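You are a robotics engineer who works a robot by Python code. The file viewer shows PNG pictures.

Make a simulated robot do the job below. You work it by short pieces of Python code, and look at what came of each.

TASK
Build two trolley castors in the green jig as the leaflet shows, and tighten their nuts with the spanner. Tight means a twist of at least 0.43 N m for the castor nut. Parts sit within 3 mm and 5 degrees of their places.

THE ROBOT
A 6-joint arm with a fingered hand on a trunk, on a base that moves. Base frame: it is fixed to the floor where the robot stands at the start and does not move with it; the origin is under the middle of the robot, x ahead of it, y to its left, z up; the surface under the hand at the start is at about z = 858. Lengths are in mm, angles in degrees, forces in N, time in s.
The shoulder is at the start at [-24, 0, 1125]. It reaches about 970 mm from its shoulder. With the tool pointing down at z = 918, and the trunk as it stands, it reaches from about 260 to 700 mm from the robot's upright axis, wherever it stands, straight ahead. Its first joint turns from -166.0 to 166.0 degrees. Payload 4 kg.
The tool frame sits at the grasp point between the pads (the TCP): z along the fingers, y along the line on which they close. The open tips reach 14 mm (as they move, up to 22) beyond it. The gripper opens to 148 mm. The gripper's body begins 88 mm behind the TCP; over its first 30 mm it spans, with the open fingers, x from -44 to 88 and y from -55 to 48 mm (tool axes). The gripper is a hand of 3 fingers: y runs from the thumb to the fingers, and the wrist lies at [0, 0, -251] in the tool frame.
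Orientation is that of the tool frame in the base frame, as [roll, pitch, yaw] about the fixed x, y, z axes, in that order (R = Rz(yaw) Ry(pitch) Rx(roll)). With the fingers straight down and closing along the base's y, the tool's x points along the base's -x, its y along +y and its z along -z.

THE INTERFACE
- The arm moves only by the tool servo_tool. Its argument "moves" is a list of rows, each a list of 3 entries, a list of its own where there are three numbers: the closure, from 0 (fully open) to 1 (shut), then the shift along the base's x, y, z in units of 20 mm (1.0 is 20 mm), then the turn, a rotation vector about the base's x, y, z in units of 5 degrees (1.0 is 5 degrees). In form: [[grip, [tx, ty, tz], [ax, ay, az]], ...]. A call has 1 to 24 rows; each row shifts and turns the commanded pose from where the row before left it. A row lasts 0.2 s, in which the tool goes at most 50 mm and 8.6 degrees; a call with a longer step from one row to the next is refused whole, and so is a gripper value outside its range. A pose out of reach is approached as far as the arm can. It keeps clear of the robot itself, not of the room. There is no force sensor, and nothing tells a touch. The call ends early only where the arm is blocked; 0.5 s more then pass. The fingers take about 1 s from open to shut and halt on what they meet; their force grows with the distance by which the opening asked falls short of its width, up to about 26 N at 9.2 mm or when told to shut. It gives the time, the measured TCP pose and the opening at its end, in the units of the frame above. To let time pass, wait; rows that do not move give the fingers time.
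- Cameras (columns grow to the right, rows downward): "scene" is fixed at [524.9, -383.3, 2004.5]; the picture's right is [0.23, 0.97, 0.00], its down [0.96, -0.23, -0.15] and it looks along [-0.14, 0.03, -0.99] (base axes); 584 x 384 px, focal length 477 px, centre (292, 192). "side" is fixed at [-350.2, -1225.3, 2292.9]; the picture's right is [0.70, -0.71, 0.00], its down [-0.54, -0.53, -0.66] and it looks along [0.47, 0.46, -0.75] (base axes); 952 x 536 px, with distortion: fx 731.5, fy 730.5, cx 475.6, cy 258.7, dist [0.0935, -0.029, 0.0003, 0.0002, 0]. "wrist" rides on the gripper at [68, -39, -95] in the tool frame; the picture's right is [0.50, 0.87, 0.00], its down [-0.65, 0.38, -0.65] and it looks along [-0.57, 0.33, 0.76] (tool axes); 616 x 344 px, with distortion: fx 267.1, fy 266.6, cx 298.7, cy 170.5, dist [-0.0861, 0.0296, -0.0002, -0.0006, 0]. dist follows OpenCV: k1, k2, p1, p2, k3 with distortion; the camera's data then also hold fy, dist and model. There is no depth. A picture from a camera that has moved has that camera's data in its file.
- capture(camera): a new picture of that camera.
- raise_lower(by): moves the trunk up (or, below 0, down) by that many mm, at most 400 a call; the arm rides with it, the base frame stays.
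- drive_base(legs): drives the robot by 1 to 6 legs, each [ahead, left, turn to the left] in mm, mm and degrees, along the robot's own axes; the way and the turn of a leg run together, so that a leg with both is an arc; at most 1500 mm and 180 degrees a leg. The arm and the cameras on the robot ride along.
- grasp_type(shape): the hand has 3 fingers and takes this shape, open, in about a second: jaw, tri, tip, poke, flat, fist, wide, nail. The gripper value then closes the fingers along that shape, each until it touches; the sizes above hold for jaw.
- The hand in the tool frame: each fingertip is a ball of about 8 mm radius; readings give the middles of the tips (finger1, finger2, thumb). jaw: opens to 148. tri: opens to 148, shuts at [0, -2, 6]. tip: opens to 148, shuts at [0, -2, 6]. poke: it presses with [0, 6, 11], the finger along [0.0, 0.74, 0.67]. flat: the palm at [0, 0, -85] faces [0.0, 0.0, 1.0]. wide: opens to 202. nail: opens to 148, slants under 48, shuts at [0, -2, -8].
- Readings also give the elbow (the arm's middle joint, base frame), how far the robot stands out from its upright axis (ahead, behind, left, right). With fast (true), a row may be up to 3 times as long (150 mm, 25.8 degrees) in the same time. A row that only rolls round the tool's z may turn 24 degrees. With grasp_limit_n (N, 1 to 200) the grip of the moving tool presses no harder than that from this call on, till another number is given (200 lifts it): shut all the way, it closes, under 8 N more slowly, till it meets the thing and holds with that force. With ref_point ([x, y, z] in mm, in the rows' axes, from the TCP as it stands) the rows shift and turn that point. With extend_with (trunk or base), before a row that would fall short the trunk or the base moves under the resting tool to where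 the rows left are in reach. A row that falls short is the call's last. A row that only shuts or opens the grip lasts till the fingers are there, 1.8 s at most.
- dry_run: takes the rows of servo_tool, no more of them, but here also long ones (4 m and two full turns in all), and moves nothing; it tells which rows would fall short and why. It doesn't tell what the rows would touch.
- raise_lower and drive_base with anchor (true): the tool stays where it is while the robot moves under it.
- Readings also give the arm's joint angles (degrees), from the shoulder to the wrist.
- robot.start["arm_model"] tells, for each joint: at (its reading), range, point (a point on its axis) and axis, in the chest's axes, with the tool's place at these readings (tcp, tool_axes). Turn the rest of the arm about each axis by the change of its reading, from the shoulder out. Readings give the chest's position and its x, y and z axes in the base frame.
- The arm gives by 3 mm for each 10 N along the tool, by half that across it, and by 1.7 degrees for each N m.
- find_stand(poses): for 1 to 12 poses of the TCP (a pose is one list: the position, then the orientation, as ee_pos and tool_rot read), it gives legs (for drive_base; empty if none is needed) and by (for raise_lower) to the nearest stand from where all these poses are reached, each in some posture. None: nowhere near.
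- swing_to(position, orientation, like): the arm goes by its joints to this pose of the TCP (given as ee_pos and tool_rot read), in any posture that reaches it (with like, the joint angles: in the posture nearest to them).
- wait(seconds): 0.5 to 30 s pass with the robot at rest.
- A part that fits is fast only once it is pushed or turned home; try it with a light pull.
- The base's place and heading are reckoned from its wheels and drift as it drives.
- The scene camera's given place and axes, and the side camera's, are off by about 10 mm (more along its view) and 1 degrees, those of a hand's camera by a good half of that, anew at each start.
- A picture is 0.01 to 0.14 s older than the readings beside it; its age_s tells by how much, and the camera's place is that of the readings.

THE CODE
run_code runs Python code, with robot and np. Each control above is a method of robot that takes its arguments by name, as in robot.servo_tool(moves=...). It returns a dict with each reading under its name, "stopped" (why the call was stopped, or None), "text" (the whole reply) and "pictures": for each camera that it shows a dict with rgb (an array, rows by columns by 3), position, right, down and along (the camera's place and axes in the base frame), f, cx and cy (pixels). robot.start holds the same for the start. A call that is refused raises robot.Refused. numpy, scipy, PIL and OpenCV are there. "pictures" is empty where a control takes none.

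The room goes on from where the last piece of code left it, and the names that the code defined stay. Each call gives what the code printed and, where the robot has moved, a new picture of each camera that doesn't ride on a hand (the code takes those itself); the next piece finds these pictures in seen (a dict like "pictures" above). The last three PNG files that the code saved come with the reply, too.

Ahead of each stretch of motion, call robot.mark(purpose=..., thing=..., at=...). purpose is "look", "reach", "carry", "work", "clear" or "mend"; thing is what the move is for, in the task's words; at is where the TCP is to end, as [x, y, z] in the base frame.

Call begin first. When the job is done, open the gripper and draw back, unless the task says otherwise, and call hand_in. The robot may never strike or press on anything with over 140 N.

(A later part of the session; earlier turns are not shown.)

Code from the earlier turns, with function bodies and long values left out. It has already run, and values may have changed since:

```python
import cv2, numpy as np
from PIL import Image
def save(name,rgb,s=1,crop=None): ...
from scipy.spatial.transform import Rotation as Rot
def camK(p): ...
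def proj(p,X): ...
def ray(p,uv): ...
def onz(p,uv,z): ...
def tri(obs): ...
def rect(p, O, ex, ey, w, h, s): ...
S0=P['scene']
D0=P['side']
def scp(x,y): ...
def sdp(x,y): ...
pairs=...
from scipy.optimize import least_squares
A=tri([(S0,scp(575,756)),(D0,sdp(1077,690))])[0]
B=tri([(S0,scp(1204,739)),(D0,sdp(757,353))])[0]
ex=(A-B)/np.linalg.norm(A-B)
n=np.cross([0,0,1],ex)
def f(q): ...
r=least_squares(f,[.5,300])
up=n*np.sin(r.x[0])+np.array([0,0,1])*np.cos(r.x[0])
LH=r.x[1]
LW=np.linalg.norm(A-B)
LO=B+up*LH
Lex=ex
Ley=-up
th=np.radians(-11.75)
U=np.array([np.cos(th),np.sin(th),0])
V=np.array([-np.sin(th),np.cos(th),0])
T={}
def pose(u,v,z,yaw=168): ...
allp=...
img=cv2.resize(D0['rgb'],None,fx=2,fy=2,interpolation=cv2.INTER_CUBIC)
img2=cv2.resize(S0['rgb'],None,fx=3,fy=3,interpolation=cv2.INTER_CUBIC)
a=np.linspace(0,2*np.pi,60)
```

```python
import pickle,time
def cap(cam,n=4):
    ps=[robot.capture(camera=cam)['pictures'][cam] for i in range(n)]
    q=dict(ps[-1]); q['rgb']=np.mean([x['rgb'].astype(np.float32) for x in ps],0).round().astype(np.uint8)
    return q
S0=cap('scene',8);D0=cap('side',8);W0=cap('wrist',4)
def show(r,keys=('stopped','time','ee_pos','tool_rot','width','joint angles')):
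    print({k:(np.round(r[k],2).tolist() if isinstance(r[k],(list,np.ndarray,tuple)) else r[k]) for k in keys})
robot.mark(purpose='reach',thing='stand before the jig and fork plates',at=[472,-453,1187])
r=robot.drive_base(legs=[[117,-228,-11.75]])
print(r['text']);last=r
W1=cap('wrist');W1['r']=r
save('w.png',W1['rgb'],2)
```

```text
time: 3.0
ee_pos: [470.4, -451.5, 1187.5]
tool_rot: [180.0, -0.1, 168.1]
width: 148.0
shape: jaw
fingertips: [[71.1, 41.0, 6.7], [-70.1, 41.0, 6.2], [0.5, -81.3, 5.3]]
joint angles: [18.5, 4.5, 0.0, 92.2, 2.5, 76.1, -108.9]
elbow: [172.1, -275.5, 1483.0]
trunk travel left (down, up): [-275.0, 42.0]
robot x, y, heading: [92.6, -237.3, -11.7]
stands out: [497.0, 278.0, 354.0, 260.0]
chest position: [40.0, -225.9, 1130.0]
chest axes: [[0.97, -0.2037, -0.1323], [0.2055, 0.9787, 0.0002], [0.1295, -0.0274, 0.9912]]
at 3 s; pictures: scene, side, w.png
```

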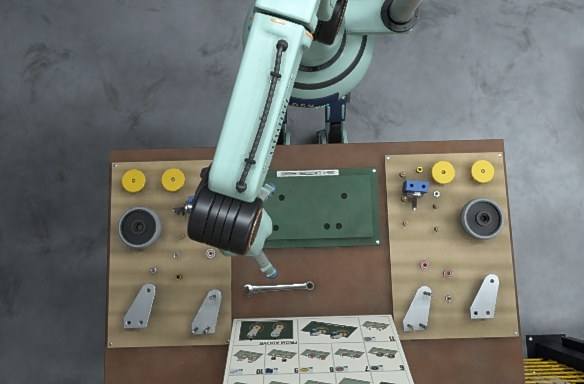

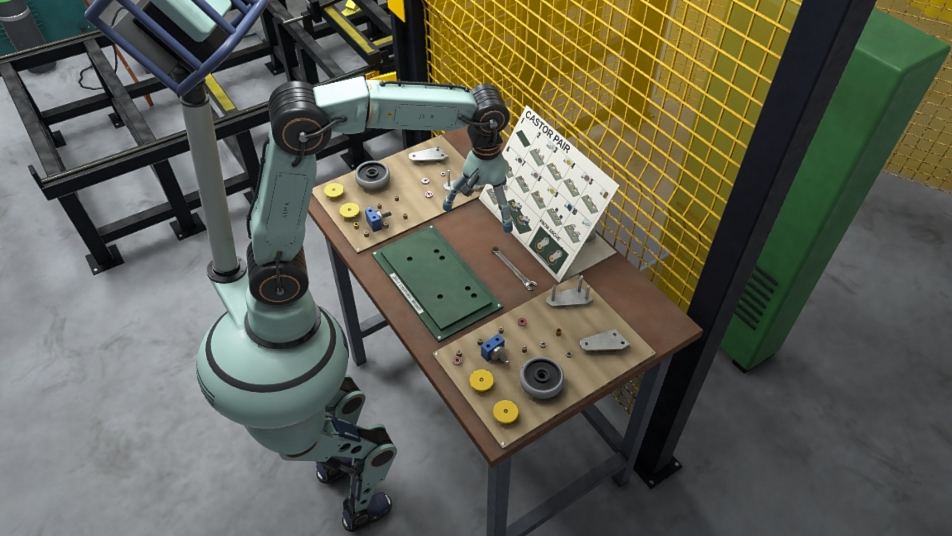

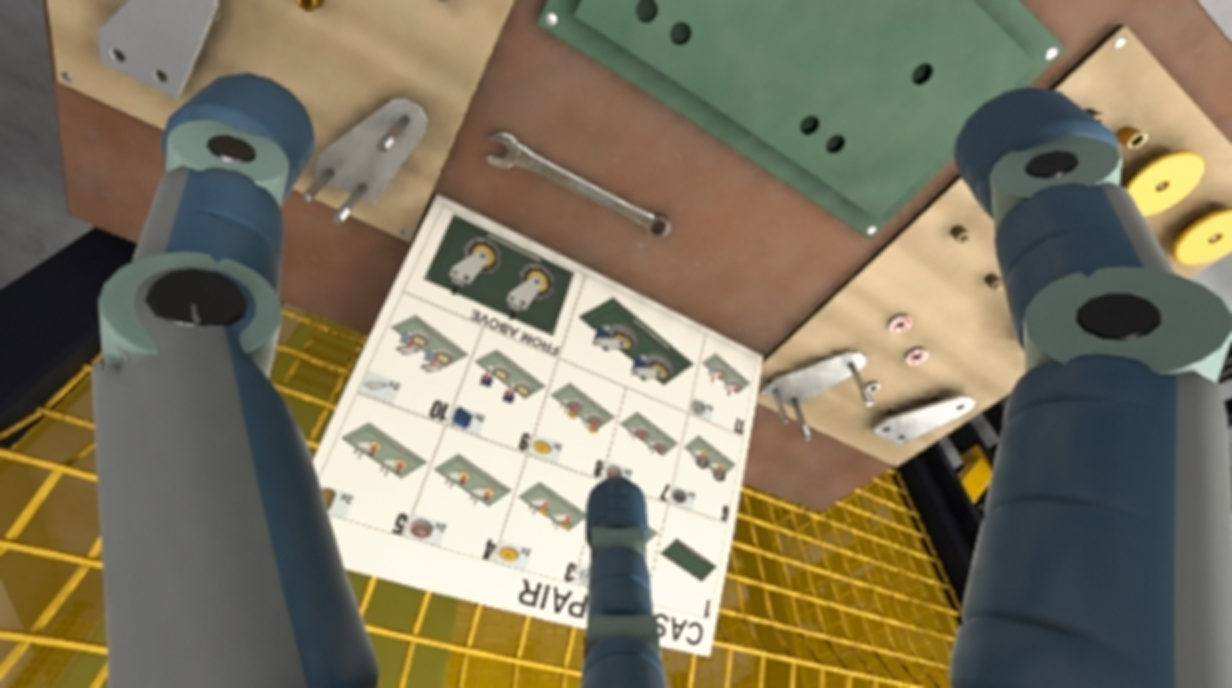

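```python
def uvz(u,v,z): return u*U+v*V+np.array([0,0,z],float)
def touv(X): X=np.asarray(X,float); return np.stack([X@U,X@V,X[...,2]],-1)
def Rof(r): return Rot.from_euler('xyz',r['tool_rot'],degrees=True)
def Ryaw(y): return Rot.from_euler('xyz',[180,0,y],degrees=True)
class St: pass
C=St();C.p=np.array(last['ee_pos'],float);C.yaw=168.2;C.R=Ryaw(C.yaw);C.g=0.0
VIEWS=[W1];LOG=[]
def gw(w): return float(np.clip(1-w/148.,0,1))
def plan(wps,v=45.,wv=8.,blend=25.):
    # wps: list of dict(p,yaw,g,v); returns samples (p,yaw,g)
    pts=[np.r_[C.p,C.yaw,C.g]];sp=[]
    for w in wps:
        q=pts[-1].copy()
        if w.get('p') is not None:q[:3]=w['p']
        if w.get('yaw') is not None:q[3]=w['yaw']
        if w.get('g') is not None:q[4]=w['g']
        pts.append(q);sp.append(w.get('v',v))
    # dense path with rounded corners, timed by speed
    D=[pts[0]];S=[]
    for i in range(1,len(pts)):
        a,b=pts[i-1],pts[i];L=np.linalg.norm((b-a)[:3])
        bl=wps[i-1].get('b',blend)
        if i<len(pts)-1 and bl>0 and L>1 and np.linalg.norm((pts[i+1]-b)[:3])>1:
            c=pts[i+1];L2=np.linalg.norm((c-b)[:3])
            e0=b+(a-b)*min(bl/L,.5);e1=b+(c-b)*min(bl/L2,.5)
            D.append(e0);S.append(sp[i-1])
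            for t in np.linspace(0,1,9)[1:]:
                D.append((1-t)**2*e0+2*t*(1-t)*b+t*t*e1);S.append(sp[i-1]*(1-t)+sp[i]*t)
        else: D.append(b);S.append(sp[i-1])
    D=np.array(D);d=np.diff(D,axis=0)
    dt=np.maximum.reduce([np.linalg.norm(d[:,:3],axis=1)/np.array(S),np.abs(d[:,3])/wv,np.abs(d[:,4])/0.25,np.full(len(d),1e-6)])
    t=np.r_[0,np.cumsum(dt)];n=max(1,int(np.ceil(t[-1]-1e-6)))
    tt=np.linspace(0,t[-1],n+1)[1:]
    return np.stack([np.interp(tt,t,D[:,k]) for k in range(5)],1)
def torows(s):
    rows=[];p=C.p.copy();y=C.yaw
    for q in s:
        rows.append([float(np.clip(q[4],0,1)),[float(x) for x in (q[:3]-p)/20],[0.,0.,float((q[3]-y)/5)]]);p=q[:3];y=q[3]
    return rows
def run(s,quiet=False,**kw):
    global last
    for i in range(0,len(s),24):
        ss=s[i:i+24]
        r=robot.servo_tool(moves=torows(ss),**kw);last=r
        C.p=ss[-1][:3].copy();C.yaw=float(ss[-1][3]);C.g=float(ss[-1][4])
        LOG.append((C.p.copy(),C.yaw,C.g,{k:v for k,v in r.items() if k!='pictures'}))
        if r['stopped']: print('STOPPED',r['stopped']);print(r['text']);st();raise RuntimeError('stopped')
    if not quiet: st()
    return r
def st(r=None):
    r=r or last
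    e=(Rof(r)*Ryaw(C.yaw).inv()).as_rotvec(degrees=True)
    print('t%.1f'%r['time'],'uvz',touv(r['ee_pos']).round(1),'err',(touv(r['ee_pos'])-touv(C.p)).round(1),'yaw %.1f'%C.yaw,'rerr',touv(e).round(2),'w',r['width'],'g%.3f'%C.g,'J',r['joint angles'],'tips',r['fingertips'])
def go(*wps,v=45.,wv=8.,blend=25.,quiet=False,**kw): return run(plan(list(wps),v,wv,blend),quiet,**kw)
def wp(u,v_,z,yaw=None,g=None,**k): return dict(p=uvz(u,v_,z),yaw=yaw,g=g,**k)
def dry(*wps):
    s=plan(list(wps)); print(len(s),robot.dry_run(moves=torows(s[:24]))['text'])
def look(name='w.png',s=2,n=4):
    W=cap('wrist',n);W['r']={k:v for k,v in last.items() if k!='pictures'};W['cmd']=(C.p.copy(),C.yaw,C.g);VIEWS.append(W)
    if name: save(name,W['rgb'],s)
    print('view',len(VIEWS)-1);return W
S1=cap('scene',8)
print(touv(C.p))
robot.mark(purpose='look',thing='leaflet',at=list(uvz(655,-225,1010)))
go(wp(655,-225,1010,138))
W=look()
save('l1.png',rect(W,LO+[0,0,-15],Lex,Ley,LW,LH,4))
```

```text
[ 552.4872409  -346.24595109 1187.5       ]
t4.6 uvz [ 657.2 -224.1 1009.7] err [ 2.2  0.9 -0.3] yaw 138.0 rerr [ 0.05  0.09 -0.3 ] w 148.0 g0.000 J [1.1, 25.1, 0.0, 91.0, 0.2, 56.5, -60.7] tips [[71.1, 41.0, 6.7], [-70.1, 41.0, 6.2], [0.5, -81.3, 5.3]]
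view 1
at 5 s; pictures: scene, side, w.png, l1.png
```

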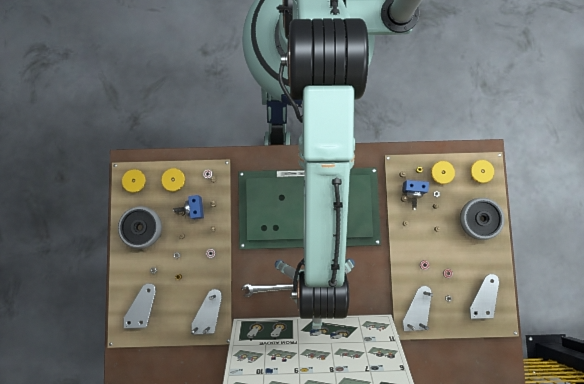

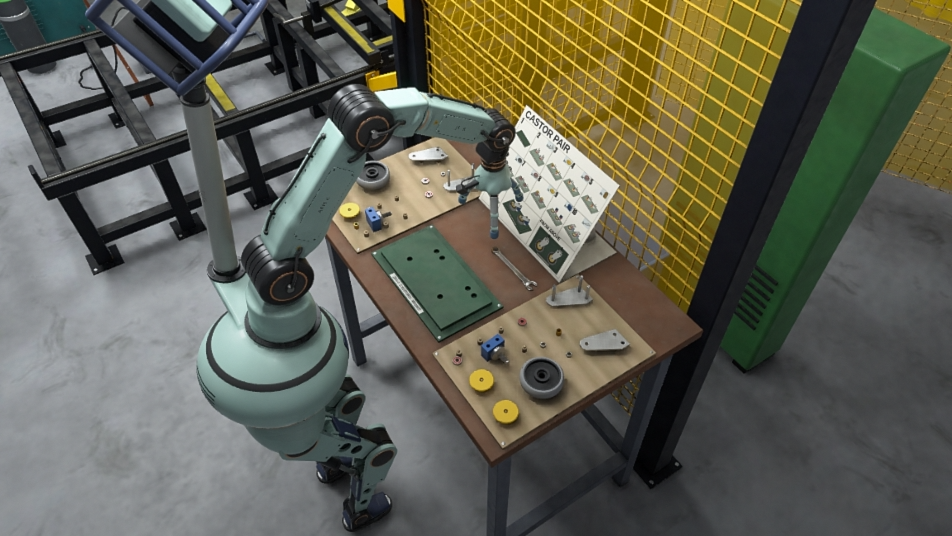

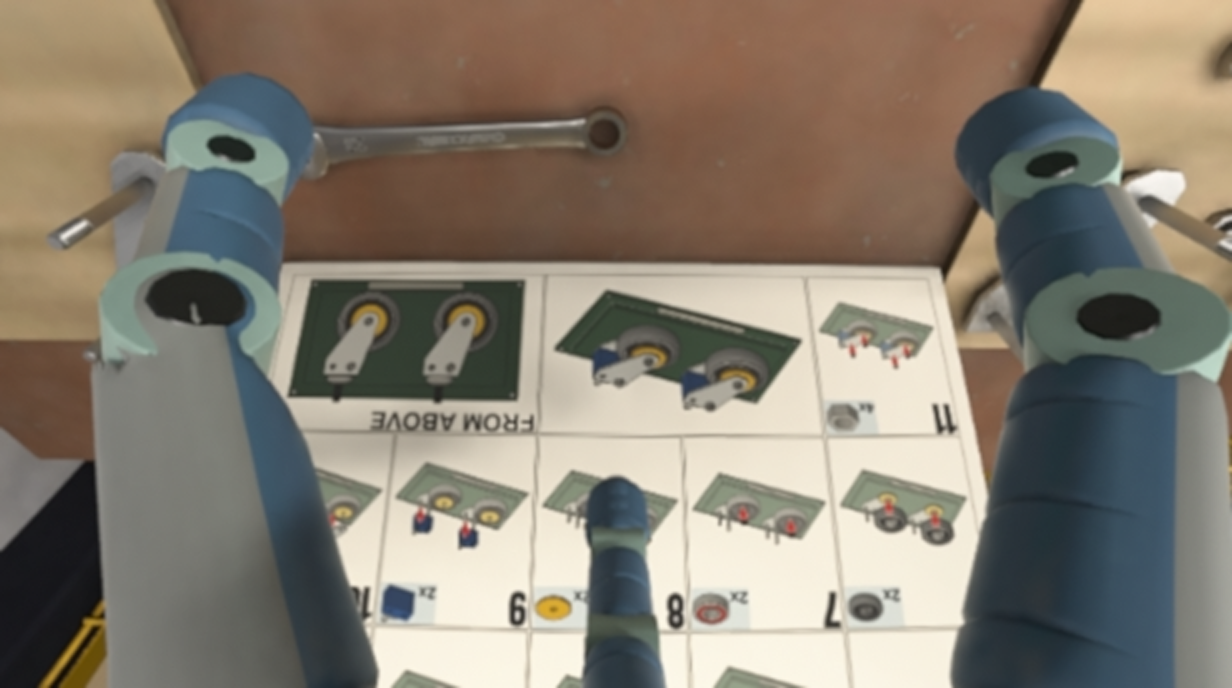

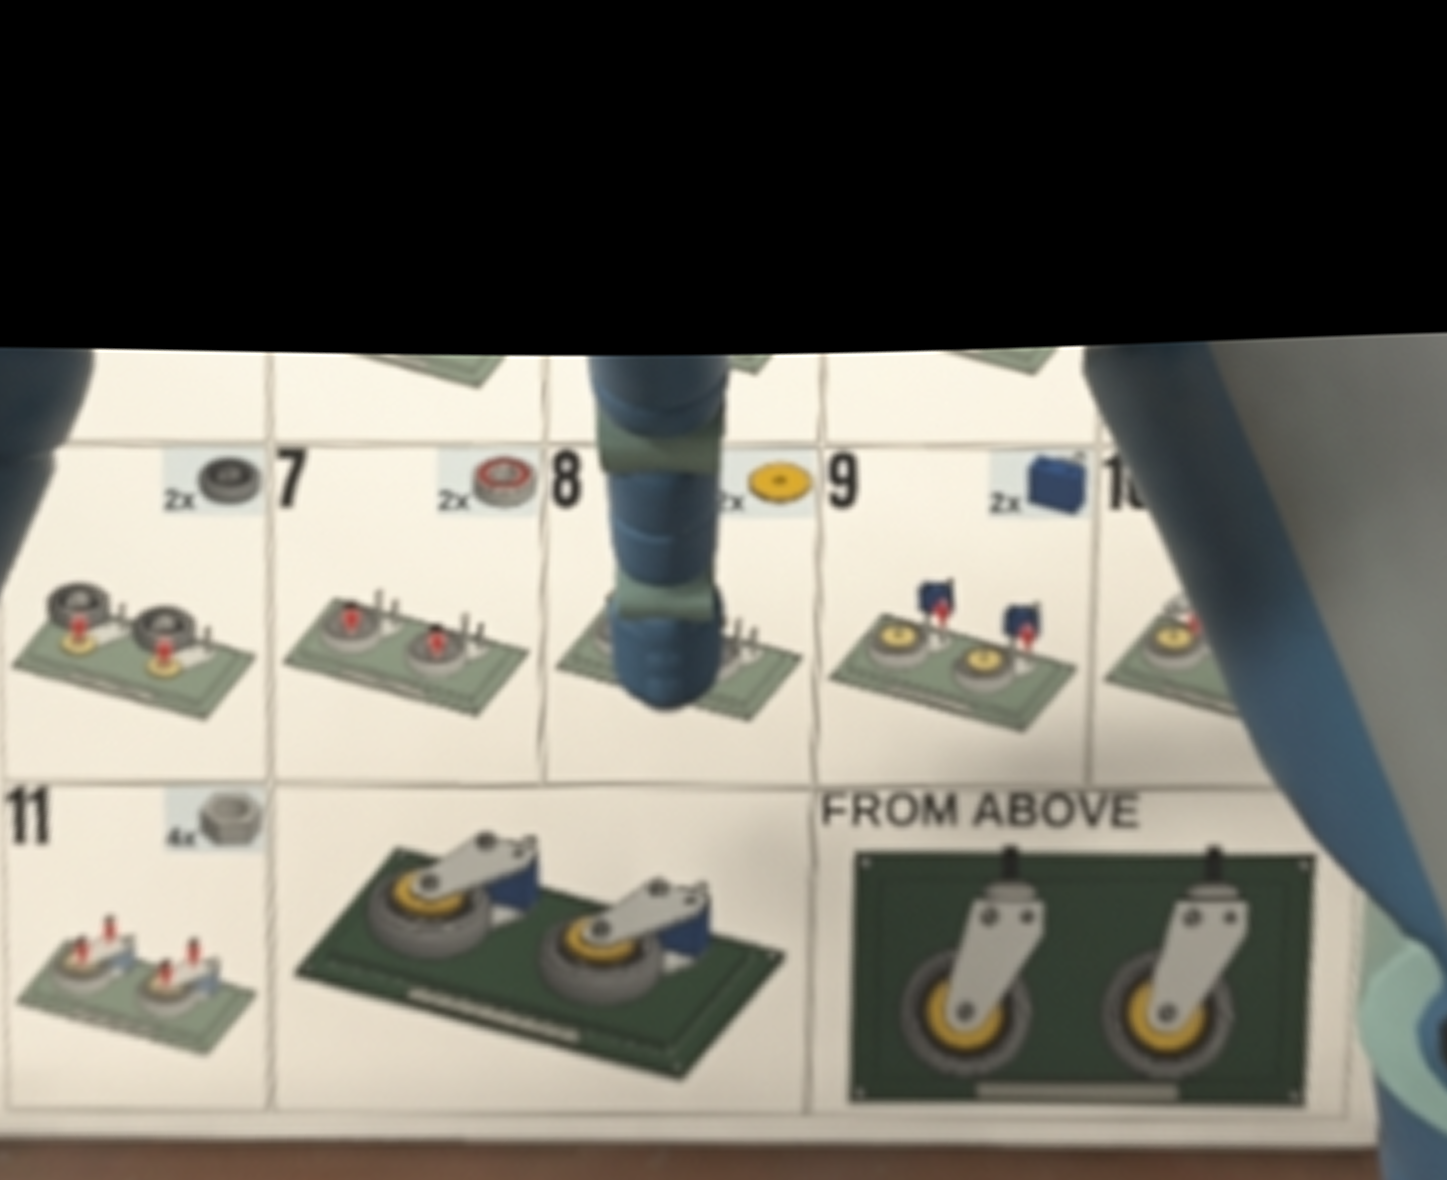

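```python
save('l1.png',rect(VIEWS[0],LO+[0,0,-15],Lex,Ley,LW,LH,4))
save('a.png',VIEWS[0]['rgb'],8,(130,30,350,130))
save('b.png',D0['rgb'],10,(535,265,640,365))
```

```text
at 5 s; pictures: l1.png, a.png, b.png
```

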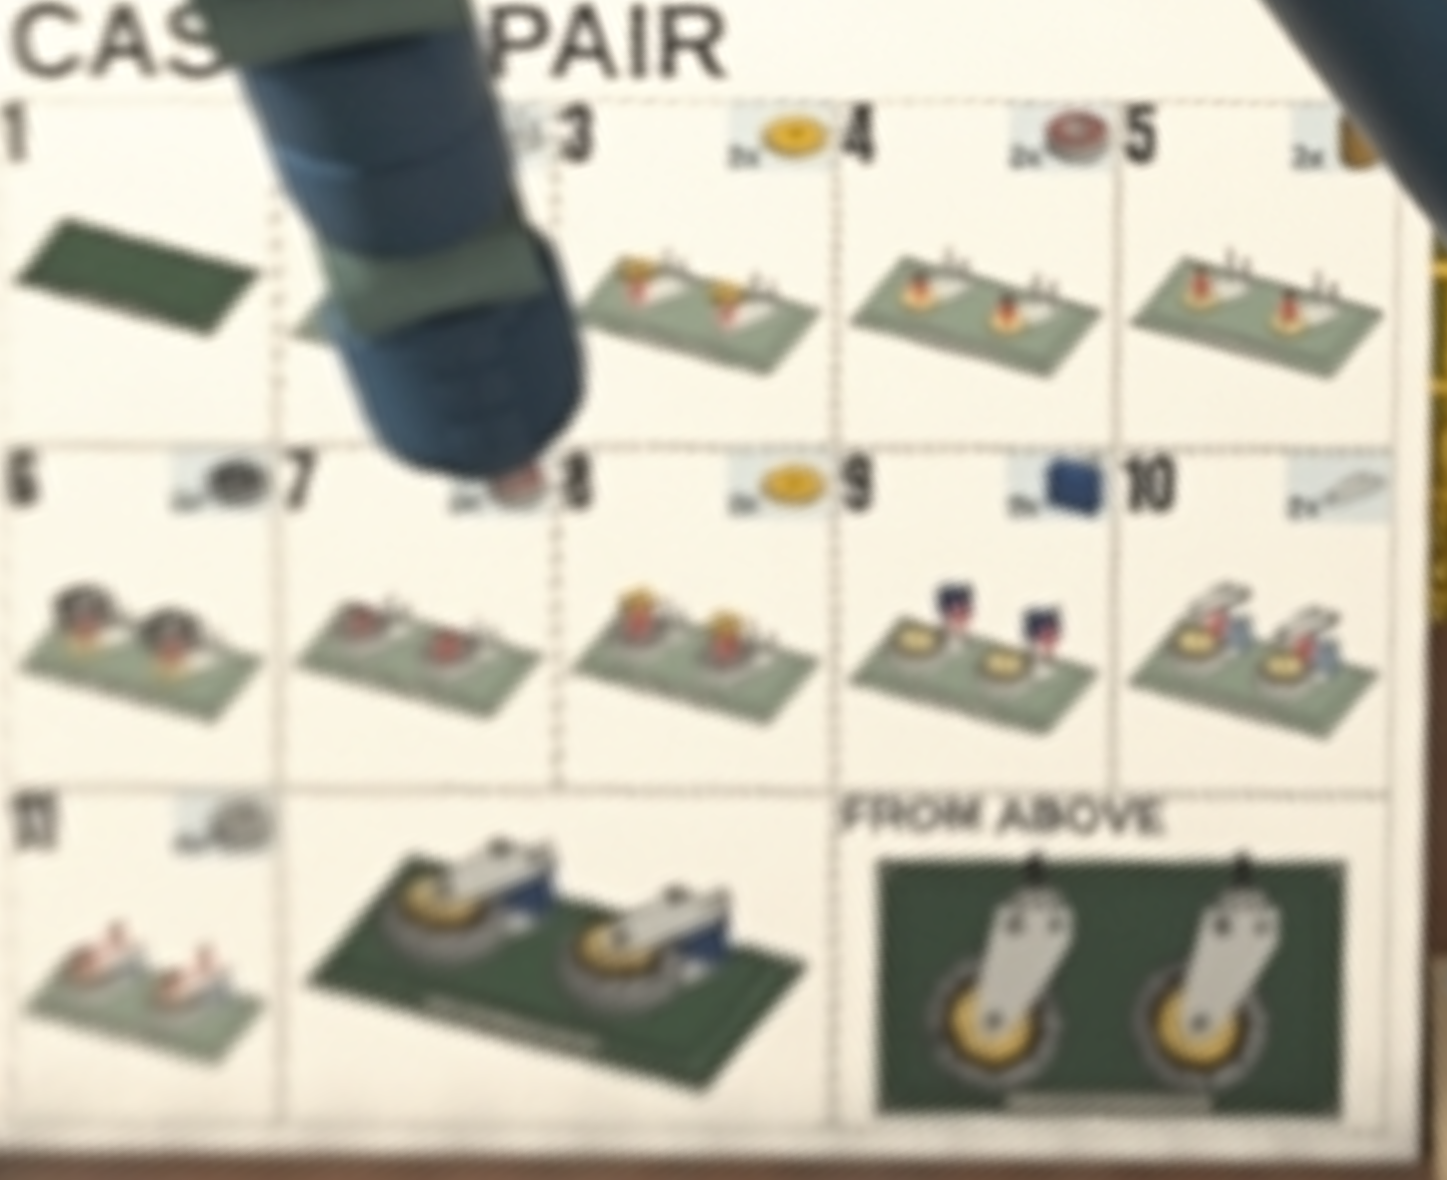

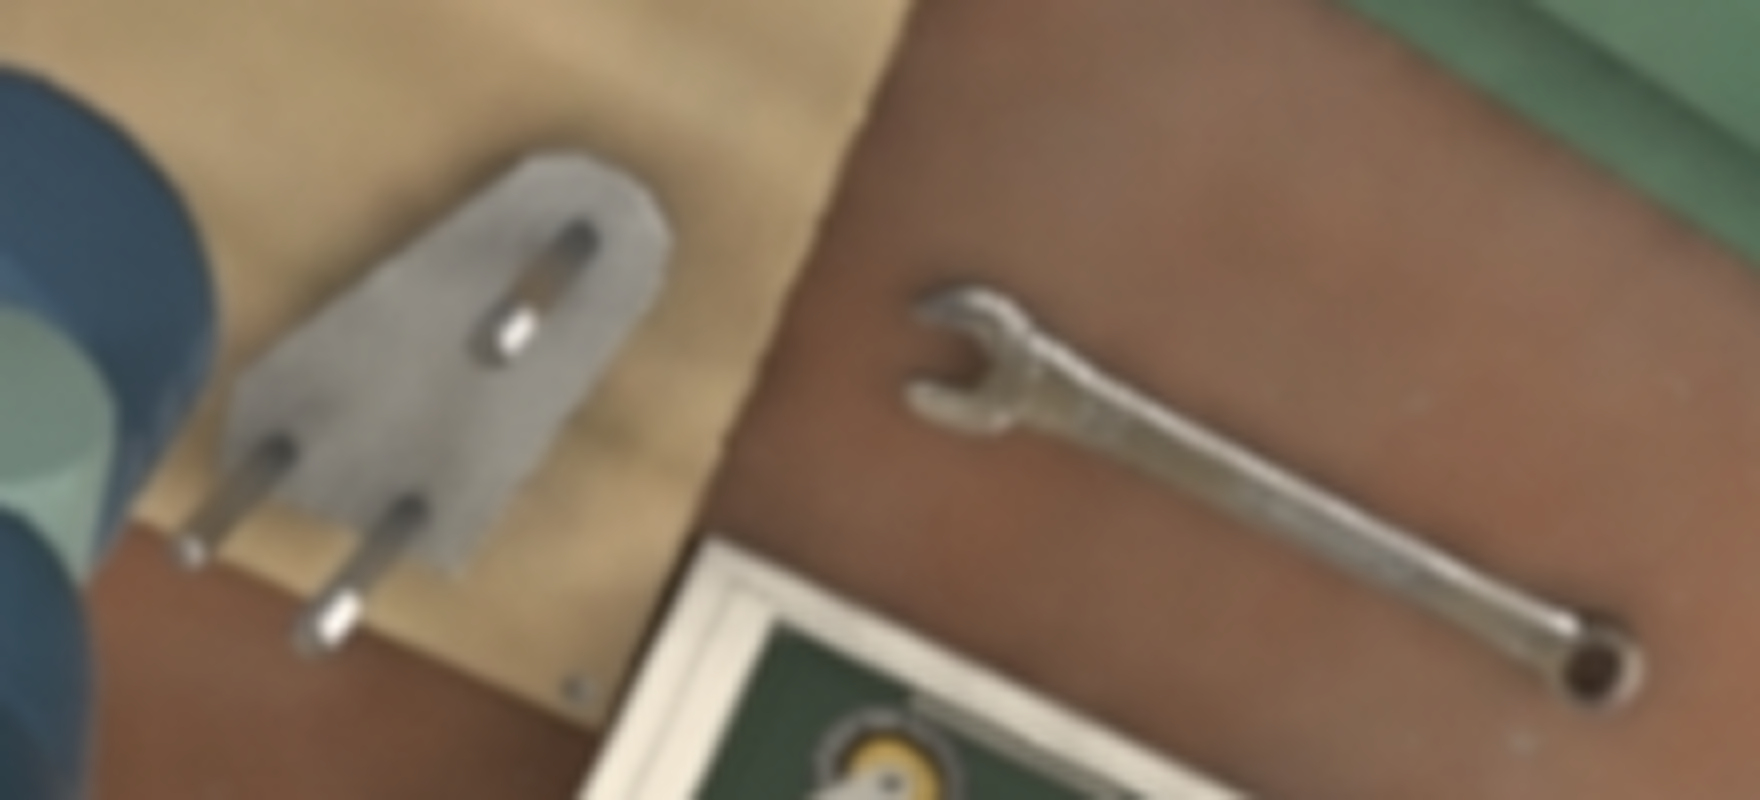

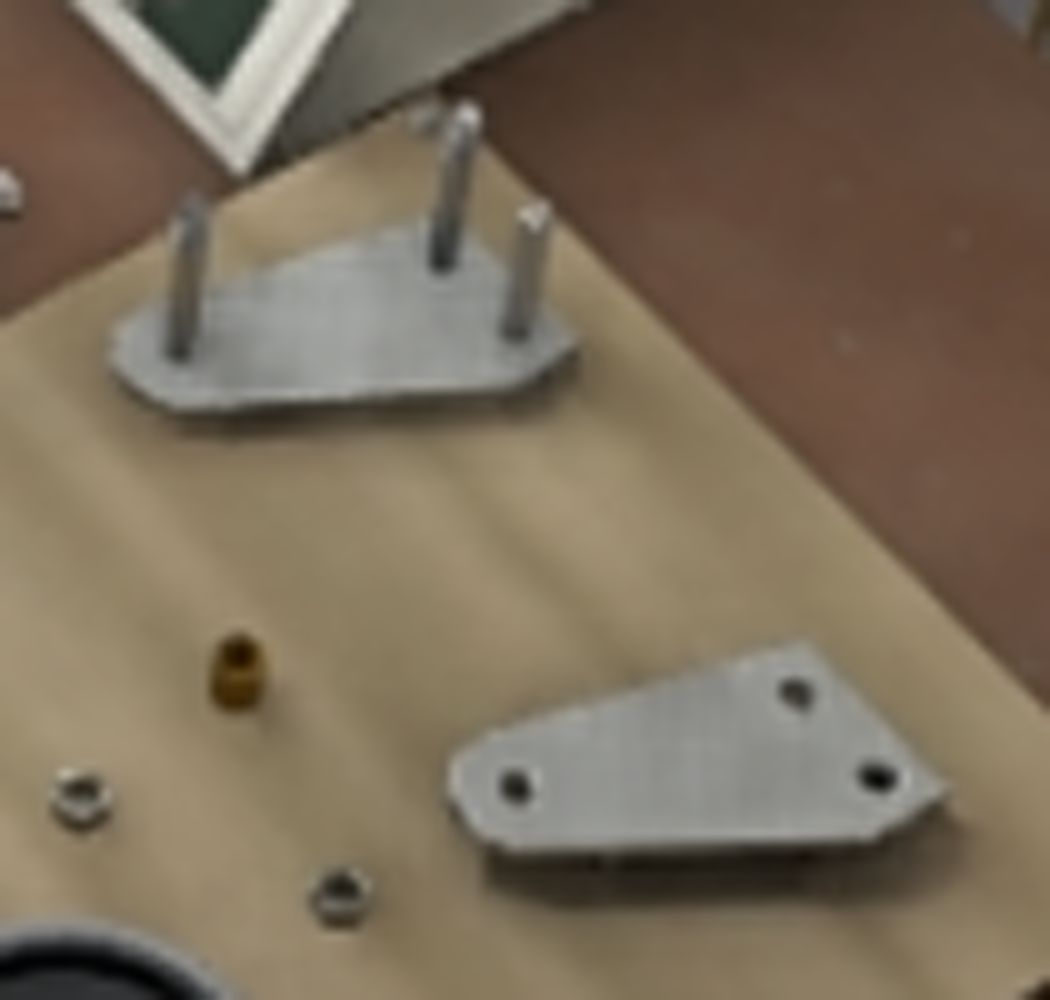

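```python
robot.mark(purpose='reach',thing='fork plate (right)',at=list(uvz(715,-470,1000)))
go(wp(715,-470,1000,108,gw(60)))
W=look()
```

```text
t6.3 uvz [ 715.6 -468.2  996.2] err [ 0.6  1.8 -3.8] yaw 108.0 rerr [ 0.1  -0.17 -0.1 ] w 64.4 g0.595 J [23.8, 44.1, 0.0, 59.2, 3.5, 69.6, -54.6] tips [[32.8, 19.0, 6.4], [-33.1, 18.8, 6.0], [-0.4, -43.3, 6.2]]
view 2
at 6 s; pictures: scene, side, w.png
```

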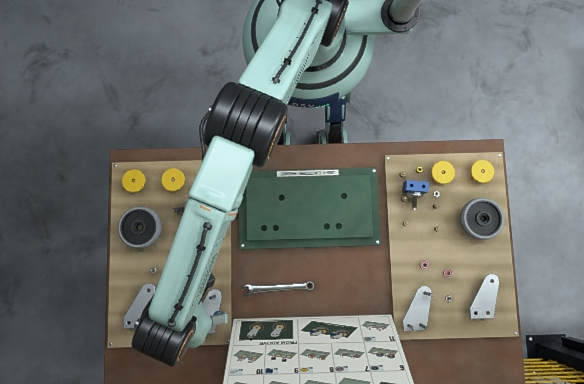

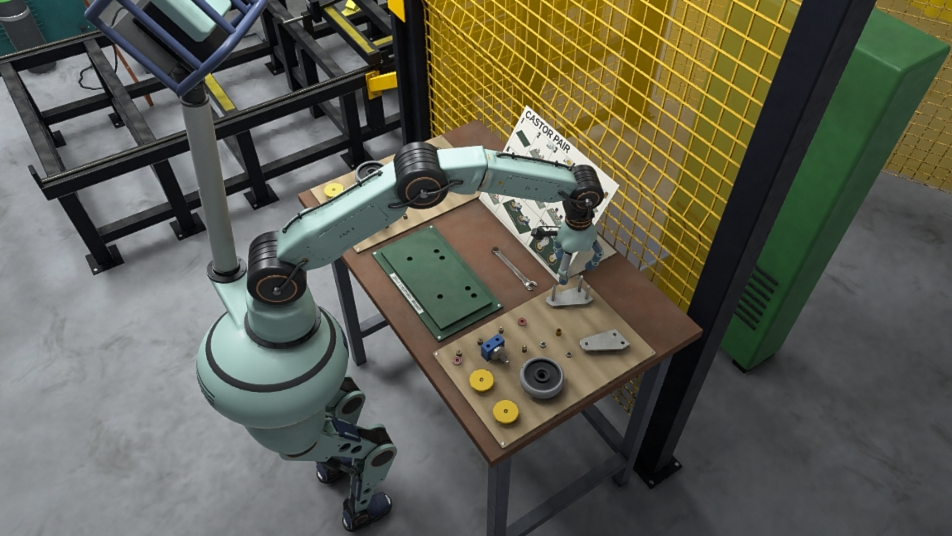

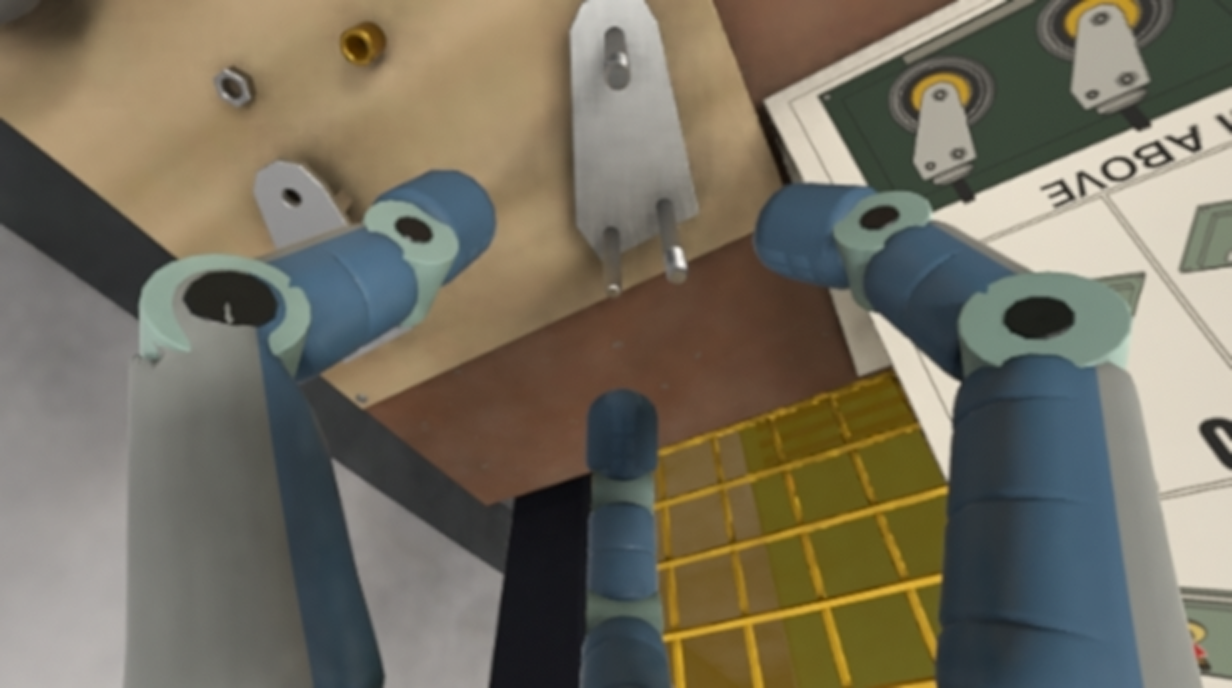

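```python
W0['r']=robot.start
def rel(W,r=None):
    r=r or W['r'];R=Rof(r).as_matrix();K,d,Rc,Cc=camK(W)
    return (R.T@(Cc-np.array(r['ee_pos']))).round(2),(Rc@R).round(4).tolist()
for W in [W0]+VIEWS: print(rel(W))
r=robot.wait(seconds=0.5);last=r;st()
W=cap('wrist',1);print(rel(W,r));print(W['position'],VIEWS[-1]['position'])
print(robot.capture(camera='wrist')['text'])
```

```text
(array([ 66.3 , -36.56, -94.14]), [[0.5002, 0.8659, -0.0004], [-0.6546, 0.3779, -0.6547], [-0.5668, 0.3277, 0.7559]])
(array([ 65.65, -37.92, -93.69]), [[0.5003, 0.8658, -0.0], [-0.6535, 0.3776, -0.656], [-0.568, 0.3282, 0.7547]])
(array([ 67.72, -38.08, -94.08]), [[0.5007, 0.8656, 0.0002], [-0.6549, 0.379, -0.6538], [-0.566, 0.3272, 0.7567]])
(array([ 67.84, -39.55, -94.74]), [[0.5004, 0.8658, -0.0018], [-0.6554, 0.3774, -0.6542], [-0.5658, 0.3285, 0.7563]])
t6.8 uvz [ 715.6 -468.6  996.2] err [ 0.6  1.4 -3.8] yaw 108.0 rerr [ 0.1  -0.17  0.  ] w 56.3 g0.595 J [23.8, 44.1, 0.0, 59.3, 3.5, 69.5, -54.7] tips [[28.9, 17.2, 5.6], [-28.8, 17.1, 4.8], [-0.3, -37.5, 5.3]]
(array([ 67.91, -39.43, -94.74]), [[0.4993, 0.8664, -0.0015], [-0.6554, 0.3766, -0.6548], [-0.5667, 0.3279, 0.7558]])
[ 546.4 -552.2 1090.8] [ 546.5 -551.8 1090.8]
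taken
at 7 s; pictures: scene, side
```

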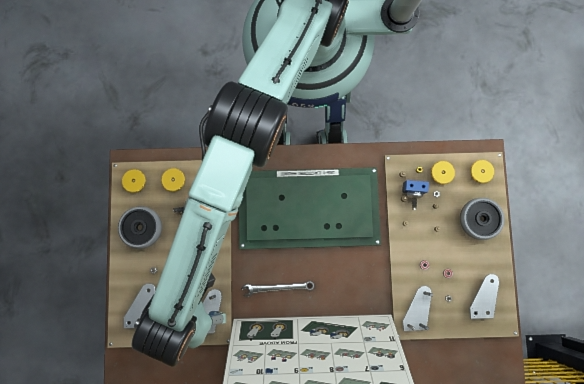

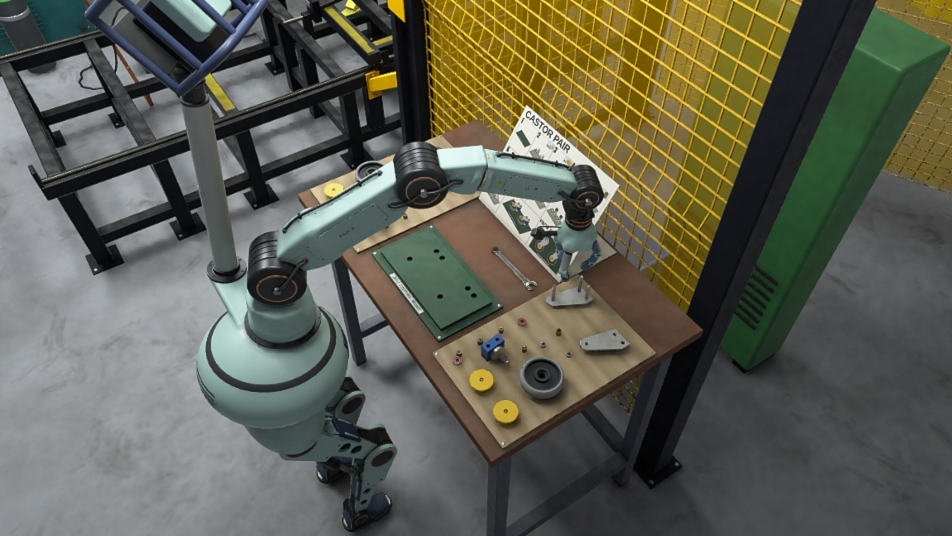

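```python
MT=np.array([67.55,-39.0,-95.0])
a=np.radians(40.9)
MR=np.array([[.5,np.sqrt(3)/2,0],[-np.cos(a)*np.sqrt(3)/2,np.cos(a)*.5,-np.sin(a)],[-np.sin(a)*np.sqrt(3)/2,np.sin(a)*.5,np.cos(a)]])
print(MR)
def tcp_of(W):
    K,d,Rc,Cc=camK(W);R=Rc.T@MR
    return Cc-R@MT,R
for W in VIEWS[1:]:
    p_,R_=tcp_of(W);print(touv(p_-W['cmd'][0]).round(2),touv((Rot.from_matrix(R_)*Ryaw(W['cmd'][1]).inv()).as_rotvec(degrees=True)).round(2))
def z2(x,y,s=2,o=(0,0)): return [o[0]+(x+.5)/s-.5,o[1]+(y+.5)/s-.5]
OBS={}
def ob(name,view,uv,sig=0.5): OBS.setdefault(name,{})[view]=(np.array(uv,float),sig)
for k,(a_,b_) in pairs.items(): ob(k,'S',scp(*a_));ob(k,'D',sdp(*b_))
ob('y3','D',sdp(238,398));ob('trLn','D',sdp(273,558));ob('bL1','S',scp(1339,540));ob('bL2','S',scp(1432,573));ob('bL1','D',sdp(555,334));ob('bL2','D',sdp(541,281));ob('jigTR','D',sdp(338,572))
ob('cpRs','S',scp(155,770));ob('cpRl','S',scp(205,769));ob('cpRs','D',sdp(1331,931));ob('cpRl','D',sdp(1298,897))
ob('nR2','S',scp(255,561));ob('nR2','D',sdp(1116,975));ob('spR','D',z2(240,655,10,(535,265)));ob('spR','S',scp(352,588))
for k,v in dict(jigBL=(552,19),h2=(647,9),h3=(681,33),h4=(922,73),h5=(810,125),h6=(836,144),jigBR=(871,230),jigTR=(1051,53),trLn=(1120,43),y3=(1162,186),y4=(1215,238),tr3=(66,76),lfL=(439,195),lfR=(764,356),spr=(658,226),cpRs=(119,55),cpRl=(161,76),cpL=(962,406),bL1=(901,323),bL2=(917,356),
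   fa1=(455,215),fa2=(574,277),fa3=(556,335),fa4=(425,279)).items(): ob(k,0,z2(*v))
for k,v in dict(spr=(605,130),lfR=(941,267),fa1=(305,280),fa2=(525,281),fa3=(518,400),fa4=(288,397),faw1=(369,321),faw2=(466,321),fan1=(349,365),fas1=(330,365)).items(): ob(k,1,z2(*v))
for k,v in dict(lfL=(764,100),tr3=(361,399),cpR=(291,196),nR2=(232,87),spR=(357,46),fa1=(822,94),faw1=(941,93),faw2=(1101,18),fan1=(959,153),fas1=(931,165)).items(): ob(k,2,z2(*v))
for k,v in dict(h5=(367,3),h6=(402,30),jigBR=(482,151),y3=(773,150),y4=(839,224),whL=(727,304),bL1=(540,271),bL2=(570,315),cpL=(625,381),tr4=(903,219),tr5=(588,440)).items(): ob(k,'W0',z2(*v),0.7)
CAL=dict(he=np.zeros(6),S=np.zeros(6),D=np.zeros(6),W0=np.zeros(6));VN={};LM={}
def adj(W,d6,dw=None):
    K,d,R,Cc=camK(W);q=dict(W)
    Cc=Cc+R.T@d6[:3];R=Rot.from_rotvec(d6[3:],degrees=True).as_matrix().T@R
    if dw is not None: Cc=Cc+dw[:3];R=R@Rot.from_rotvec(dw[3:],degrees=True).as_matrix().T
    q.update(position=Cc,right=R[0],down=R[1],along=R[2]);return q
def cam(v,cal=None,vn=None):
    cal=cal or CAL;vn=VN if vn is None else vn
    if v=='S':return adj(S0,cal['S'])
    if v=='D':return adj(D0,cal['D'])
    if v=='W0':return adj(W0,cal['he'],cal['W0'])
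    return adj(VIEWS[v],cal['he'],vn.get(v))
def BA(sp=0.5,sr=0.06,extra=None,verbose=True):
    names=[k for k in OBS if len(OBS[k])>1];vs=sorted({v for k in names for v in OBS[k] if isinstance(v,int)})
    X0=np.array([LM[k] if k in LM else tri([(cam(v),o[0]) for v,o in OBS[k].items()])[0] for k in names])
    byv={}
    for i,k in enumerate(names):
        for v,o in OBS[k].items(): byv.setdefault(v,[]).append((i,o[0],o[1]))
    byv={v:(np.array([a[0] for a in l]),np.array([a[1] for a in l]),np.array([a[2] for a in l])) for v,l in byv.items()}
    def un(x):
        cal=dict(he=x[:6],S=x[6:12],D=x[12:18],W0=x[18:24]);vn={v:x[24+6*i:30+6*i] for i,v in enumerate(vs)}
        return cal,vn,x[24+6*len(vs):].reshape(-1,3)
    def f(x):
        cal,vn,X=un(x);res=[]
        for v,(ii,uv,sg) in byv.items(): res.append(((proj(cam(v,cal,vn),X[ii])-uv)/sg[:,None]).ravel())
        res+=[cal['he']/[4,4,4,.6,.6,.6],cal['S']/[12,12,20,1,1,1],cal['D']/[12,12,20,1,1,1],cal['W0']/[6,6,1,.1,.1,.7]]+[vn[v]/[sp,sp,sp,sr,sr,sr] for v in vs]
        if extra: res.append(extra(cal,vn,dict(zip(names,X))))
        return np.concatenate(res)
    x0=np.r_[CAL['he'],CAL['S'],CAL['D'],CAL['W0'],np.concatenate([VN.get(v,np.zeros(6)) for v in vs]),X0.ravel()]
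    r=least_squares(f,x0,loss='soft_l1',f_scale=2.,max_nfev=30)
    cal,vn,X=un(r.x);CAL.update(cal);VN.update(vn);LM.update(dict(zip(names,X)))
    sd=np.sqrt(np.diag(np.linalg.inv(r.jac.T@r.jac)))
    print('he',cal['he'].round(2),'sd',sd[:6].round(2),'rms',np.sqrt(np.mean(r.fun**2)).round(2))
    if verbose:
        for k in('S','D','W0'):print(k,cal[k].round(2))
        for v in vs: print(v,vn[v].round(2))
        for k in names:
            e={v:round(float(np.linalg.norm(proj(cam(v),LM[k])-o[0])),1) for v,o in OBS[k].items()}
            print(k,touv(LM[k]).round(1),e)
BA()
```

```text
[[ 0.5         0.8660254   0.        ]
 [-0.65458831  0.37792673 -0.65474081]
 [-0.56702218  0.32737041  0.75585347]]
[ 2.4   1.86 -1.31] [ 0.04  0.16 -0.26]
[ 0.06  2.01 -4.12] [ 0.21 -0.19 -0.08]
he [-4.64 -0.03  0.4  -0.3  -0.11 -1.05] sd [2.09 2.79 3.19 0.21 0.23 0.22] rms 0.4
S [ 6.77  8.01 -3.19 -0.53 -0.24 -0.08]
D [  8.02  -1.07 -10.13  -0.14  -0.25  -0.33]
W0 [-0.54  0.42  0.27  0.01 -0.01 -0.2 ]
0 [-0.06  0.08  0.04 -0.   -0.    0.02]
1 [ 0.19 -0.19 -0.11 -0.01 -0.01 -0.01]
2 [-0.14  0.11 -0.01  0.01  0.01 -0.01]
lfL [ 739.1 -407.1  854.7] {'S': 0.2, 'D': 0.1, 0: 0.4, 2: 0.1}
lfR [737.8 -37.5 855.3] {'S': 0.1, 'D': 0.4, 0: 0.3, 1: 0.1}
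jigTL [ 394.1 -385.3  856.6] {'S': 0.0, 'D': 0.0}
jigBL [ 567.8 -384.7  858.6] {'S': 0.1, 'D': 0.1, 0: 0.1}
jigBR [567.2 -61.  857.5] {'S': 0.4, 'D': 0.2, 0: 0.3, 'W0': 0.3}
h1 [ 455.7 -288.4  869.6] {'S': 0.1, 'D': 0.1}
h2 [ 527.5 -332.5  870.2] {'S': 0.2, 'D': 0.0, 0: 0.1}
h3 [ 527.7 -304.4  870. ] {'S': 0.2, 'D': 0.2, 0: 0.1}
h4 [ 455.3 -138.9  869.1] {'S': 0.2, 'D': 0.2, 0: 0.2}
h5 [ 527.8 -181.5  868.2] {'S': 0.5, 'D': 0.1, 0: 0.1, 'W0': 0.7}
h6 [ 527.4 -154.   868.9] {'S': 0.0, 'D': 0.2, 0: 0.2, 'W0': 0.2}
y1 [ 406.9 -643.4  875.9] {'S': 0.2, 'D': 0.2}
y2 [ 406.4 -548.3  876.4] {'S': 0.3, 'D': 0.3}
y4 [404.3 196.3 877.1] {'S': 0.2, 'D': 0.2, 0: 0.2, 'W0': 0.3}
whR [ 520.3 -621.8  893.7] {'S': 0.1, 'D': 0.1}
whL [518.8 181.8 894.7] {'S': 0.2, 'D': 0.3, 'W0': 0.5}
cpR [ 666.2 -602.5  877.8] {'S': 0.1, 'D': 0.0, 2: 0.0}
cpL [663.1 195.7 879.2] {'S': 0.3, 'D': 0.1, 0: 0.4, 'W0': 0.7}
spr [ 665.4 -227.   858.3] {'S': 0.1, 'D': 0.5, 0: 0.5, 1: 0.2}
tr1 [ 364.5 -695.9  857.6] {'S': 0.1, 'D': 0.1}
tr2 [ 364.4 -421.4  857.8] {'S': 0.2, 'D': 0.2}
tr3 [ 788.4 -694.7  858.9] {'S': 0.2, 'D': 0.1, 0: 0.3, 2: 0.3}
tr4 [362.2 248.4 857.9] {'S': 0.0, 'D': 0.0, 'W0': 0.1}
tr5 [786.6 249.6 856.1] {'S': 0.2, 'D': 0.4, 'W0': 0.4}
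y3 [404.7 103.1 875.7] {'D': 0.3, 0: 0.1, 'W0': 0.1}
trLn [363.  -24.  855.9] {'D': 0.4, 0: 0.2}
bL1 [623.7  45.9 864.8] {'S': 0.2, 'D': 0.5, 0: 0.2, 'W0': 0.6}
bL2 [644.6 100.  864.3] {'S': 0.1, 'D': 0.3, 0: 0.1, 'W0': 0.2}
jigTR [392.9 -59.8 855.1] {'D': 0.1, 0: 0.1}
cpRs [ 738.6 -646.7  877.3] {'S': 0.2, 'D': 0.0, 0: 0.1}
cpRl [ 738.1 -618.2  878.7] {'S': 0.2, 'D': 0.2, 0: 0.1}
nR2 [ 621.1 -595.7  863.7] {'S': 0.2, 'D': 0.1, 2: 0.0}
spR [ 637.5 -534.9  872.7] {'D': 0.1, 'S': 0.3, 2: 0.1}
fa1 [ 740.8 -387.9  871.3] {0: 0.5, 1: 0.4, 2: 0.4}
fa2 [ 743.6 -268.7  867.8] {0: 1.2, 1: 0.5}
fa3 [ 772.9 -268.1  926. ] {0: 0.6, 1: 0.3}
fa4 [ 776.9 -387.7  923.2] {0: 0.4, 1: 0.2}
faw1 [ 755.3 -351.1  886.7] {1: 0.6, 2: 0.4}
faw2 [ 755.5 -298.8  886.5] {1: 0.1, 2: 0.1}
fan1 [ 767.4 -357.3  909.3] {1: 0.2, 2: 0.1}
fas1 [ 767.  -367.2  909.8] {1: 0.1, 2: 0.1}
at 7 s; pictures: none, as the robot has not moved
```

```python
def grid(W,crop,s,name,marks=None,gain=1.0):
    rgb=W['rgb'] if isinstance(W,dict) else W
    a=rgb[crop[1]:crop[3],crop[0]:crop[2]].astype(np.float32)*gain
    a=cv2.resize(a,None,fx=s,fy=s,interpolation=cv2.INTER_CUBIC).clip(0,255).astype(np.uint8).copy()
    for x in range((crop[0]//10+1)*10,crop[2],10):
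        X=int((x-crop[0]+.5)*s);cv2.line(a,(X,0),(X,8),(255,255,0),1);
        if s>=5 or x%20==0: cv2.putText(a,str(x),(X-14,22),0,.45,(255,255,0),1)
    for y in range((crop[1]//10+1)*10,crop[3],10):
        Y=int((y-crop[1]+.5)*s);cv2.line(a,(0,Y),(8,Y),(255,255,0),1);cv2.putText(a,str(y),(10,Y+4),0,.45,(255,255,0),1)
    for m in (marks or []):
        m=np.asarray(m,float);q=(m-np.array(crop[:2])+.5)*s-.5
        if m.ndim==1: cv2.drawMarker(a,tuple(int(round(v)) for v in q),(255,0,0),cv2.MARKER_CROSS,10,1)
        else:
            for t in q: cv2.circle(a,(int(round(t[0]*4)),int(round(t[1]*4))),4,(255,0,255),-1,cv2.LINE_AA,2)
    if name: Image.fromarray(a).save(name)
    return a
def blob(W,uv,rad,dark=True):
    g=W['rgb'].astype(float).mean(2);uv=np.array(uv,float)
    yy,xx=np.mgrid[:g.shape[0],:g.shape[1]]
    for it in range(3):
        m=((xx-uv[0])/rad[0])**2+((yy-uv[1])/rad[1])**2<1
        v=g[m] if not dark else -g[m];lo,hi=np.percentile(v,[15,90]);w_=np.clip((v-(lo+.3*(hi-lo)))/(.4*(hi-lo)),0,1)
        uv=np.array([(xx[m]*w_).sum(),(yy[m]*w_).sum()])/w_.sum()
    return uv
hub=[blob(VIEWS[1],z2(*p_),r_) for p_,r_ in(((196,297),(30,19)),((1119,317),(28,16)),((231,149),(17,10)),((1052,164),(18,10)))]
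print(hub)
grid(VIEWS[1],(60,20,600,344),3,'a.png',hub)
grid(VIEWS[2],(270,0,380,160),8,'b.png')
grid(VIEWS[1],(280,225,345,344),8,'c.png',gain=1.5)
```

```text
[array([ 98.79437297, 148.43095021]), array([558.14650649, 157.62847763]), array([115.3415127 ,  73.84332913]), array([524.81264095,  81.5563673 ])]
at 7 s; pictures: a.png, b.png, c.png
```

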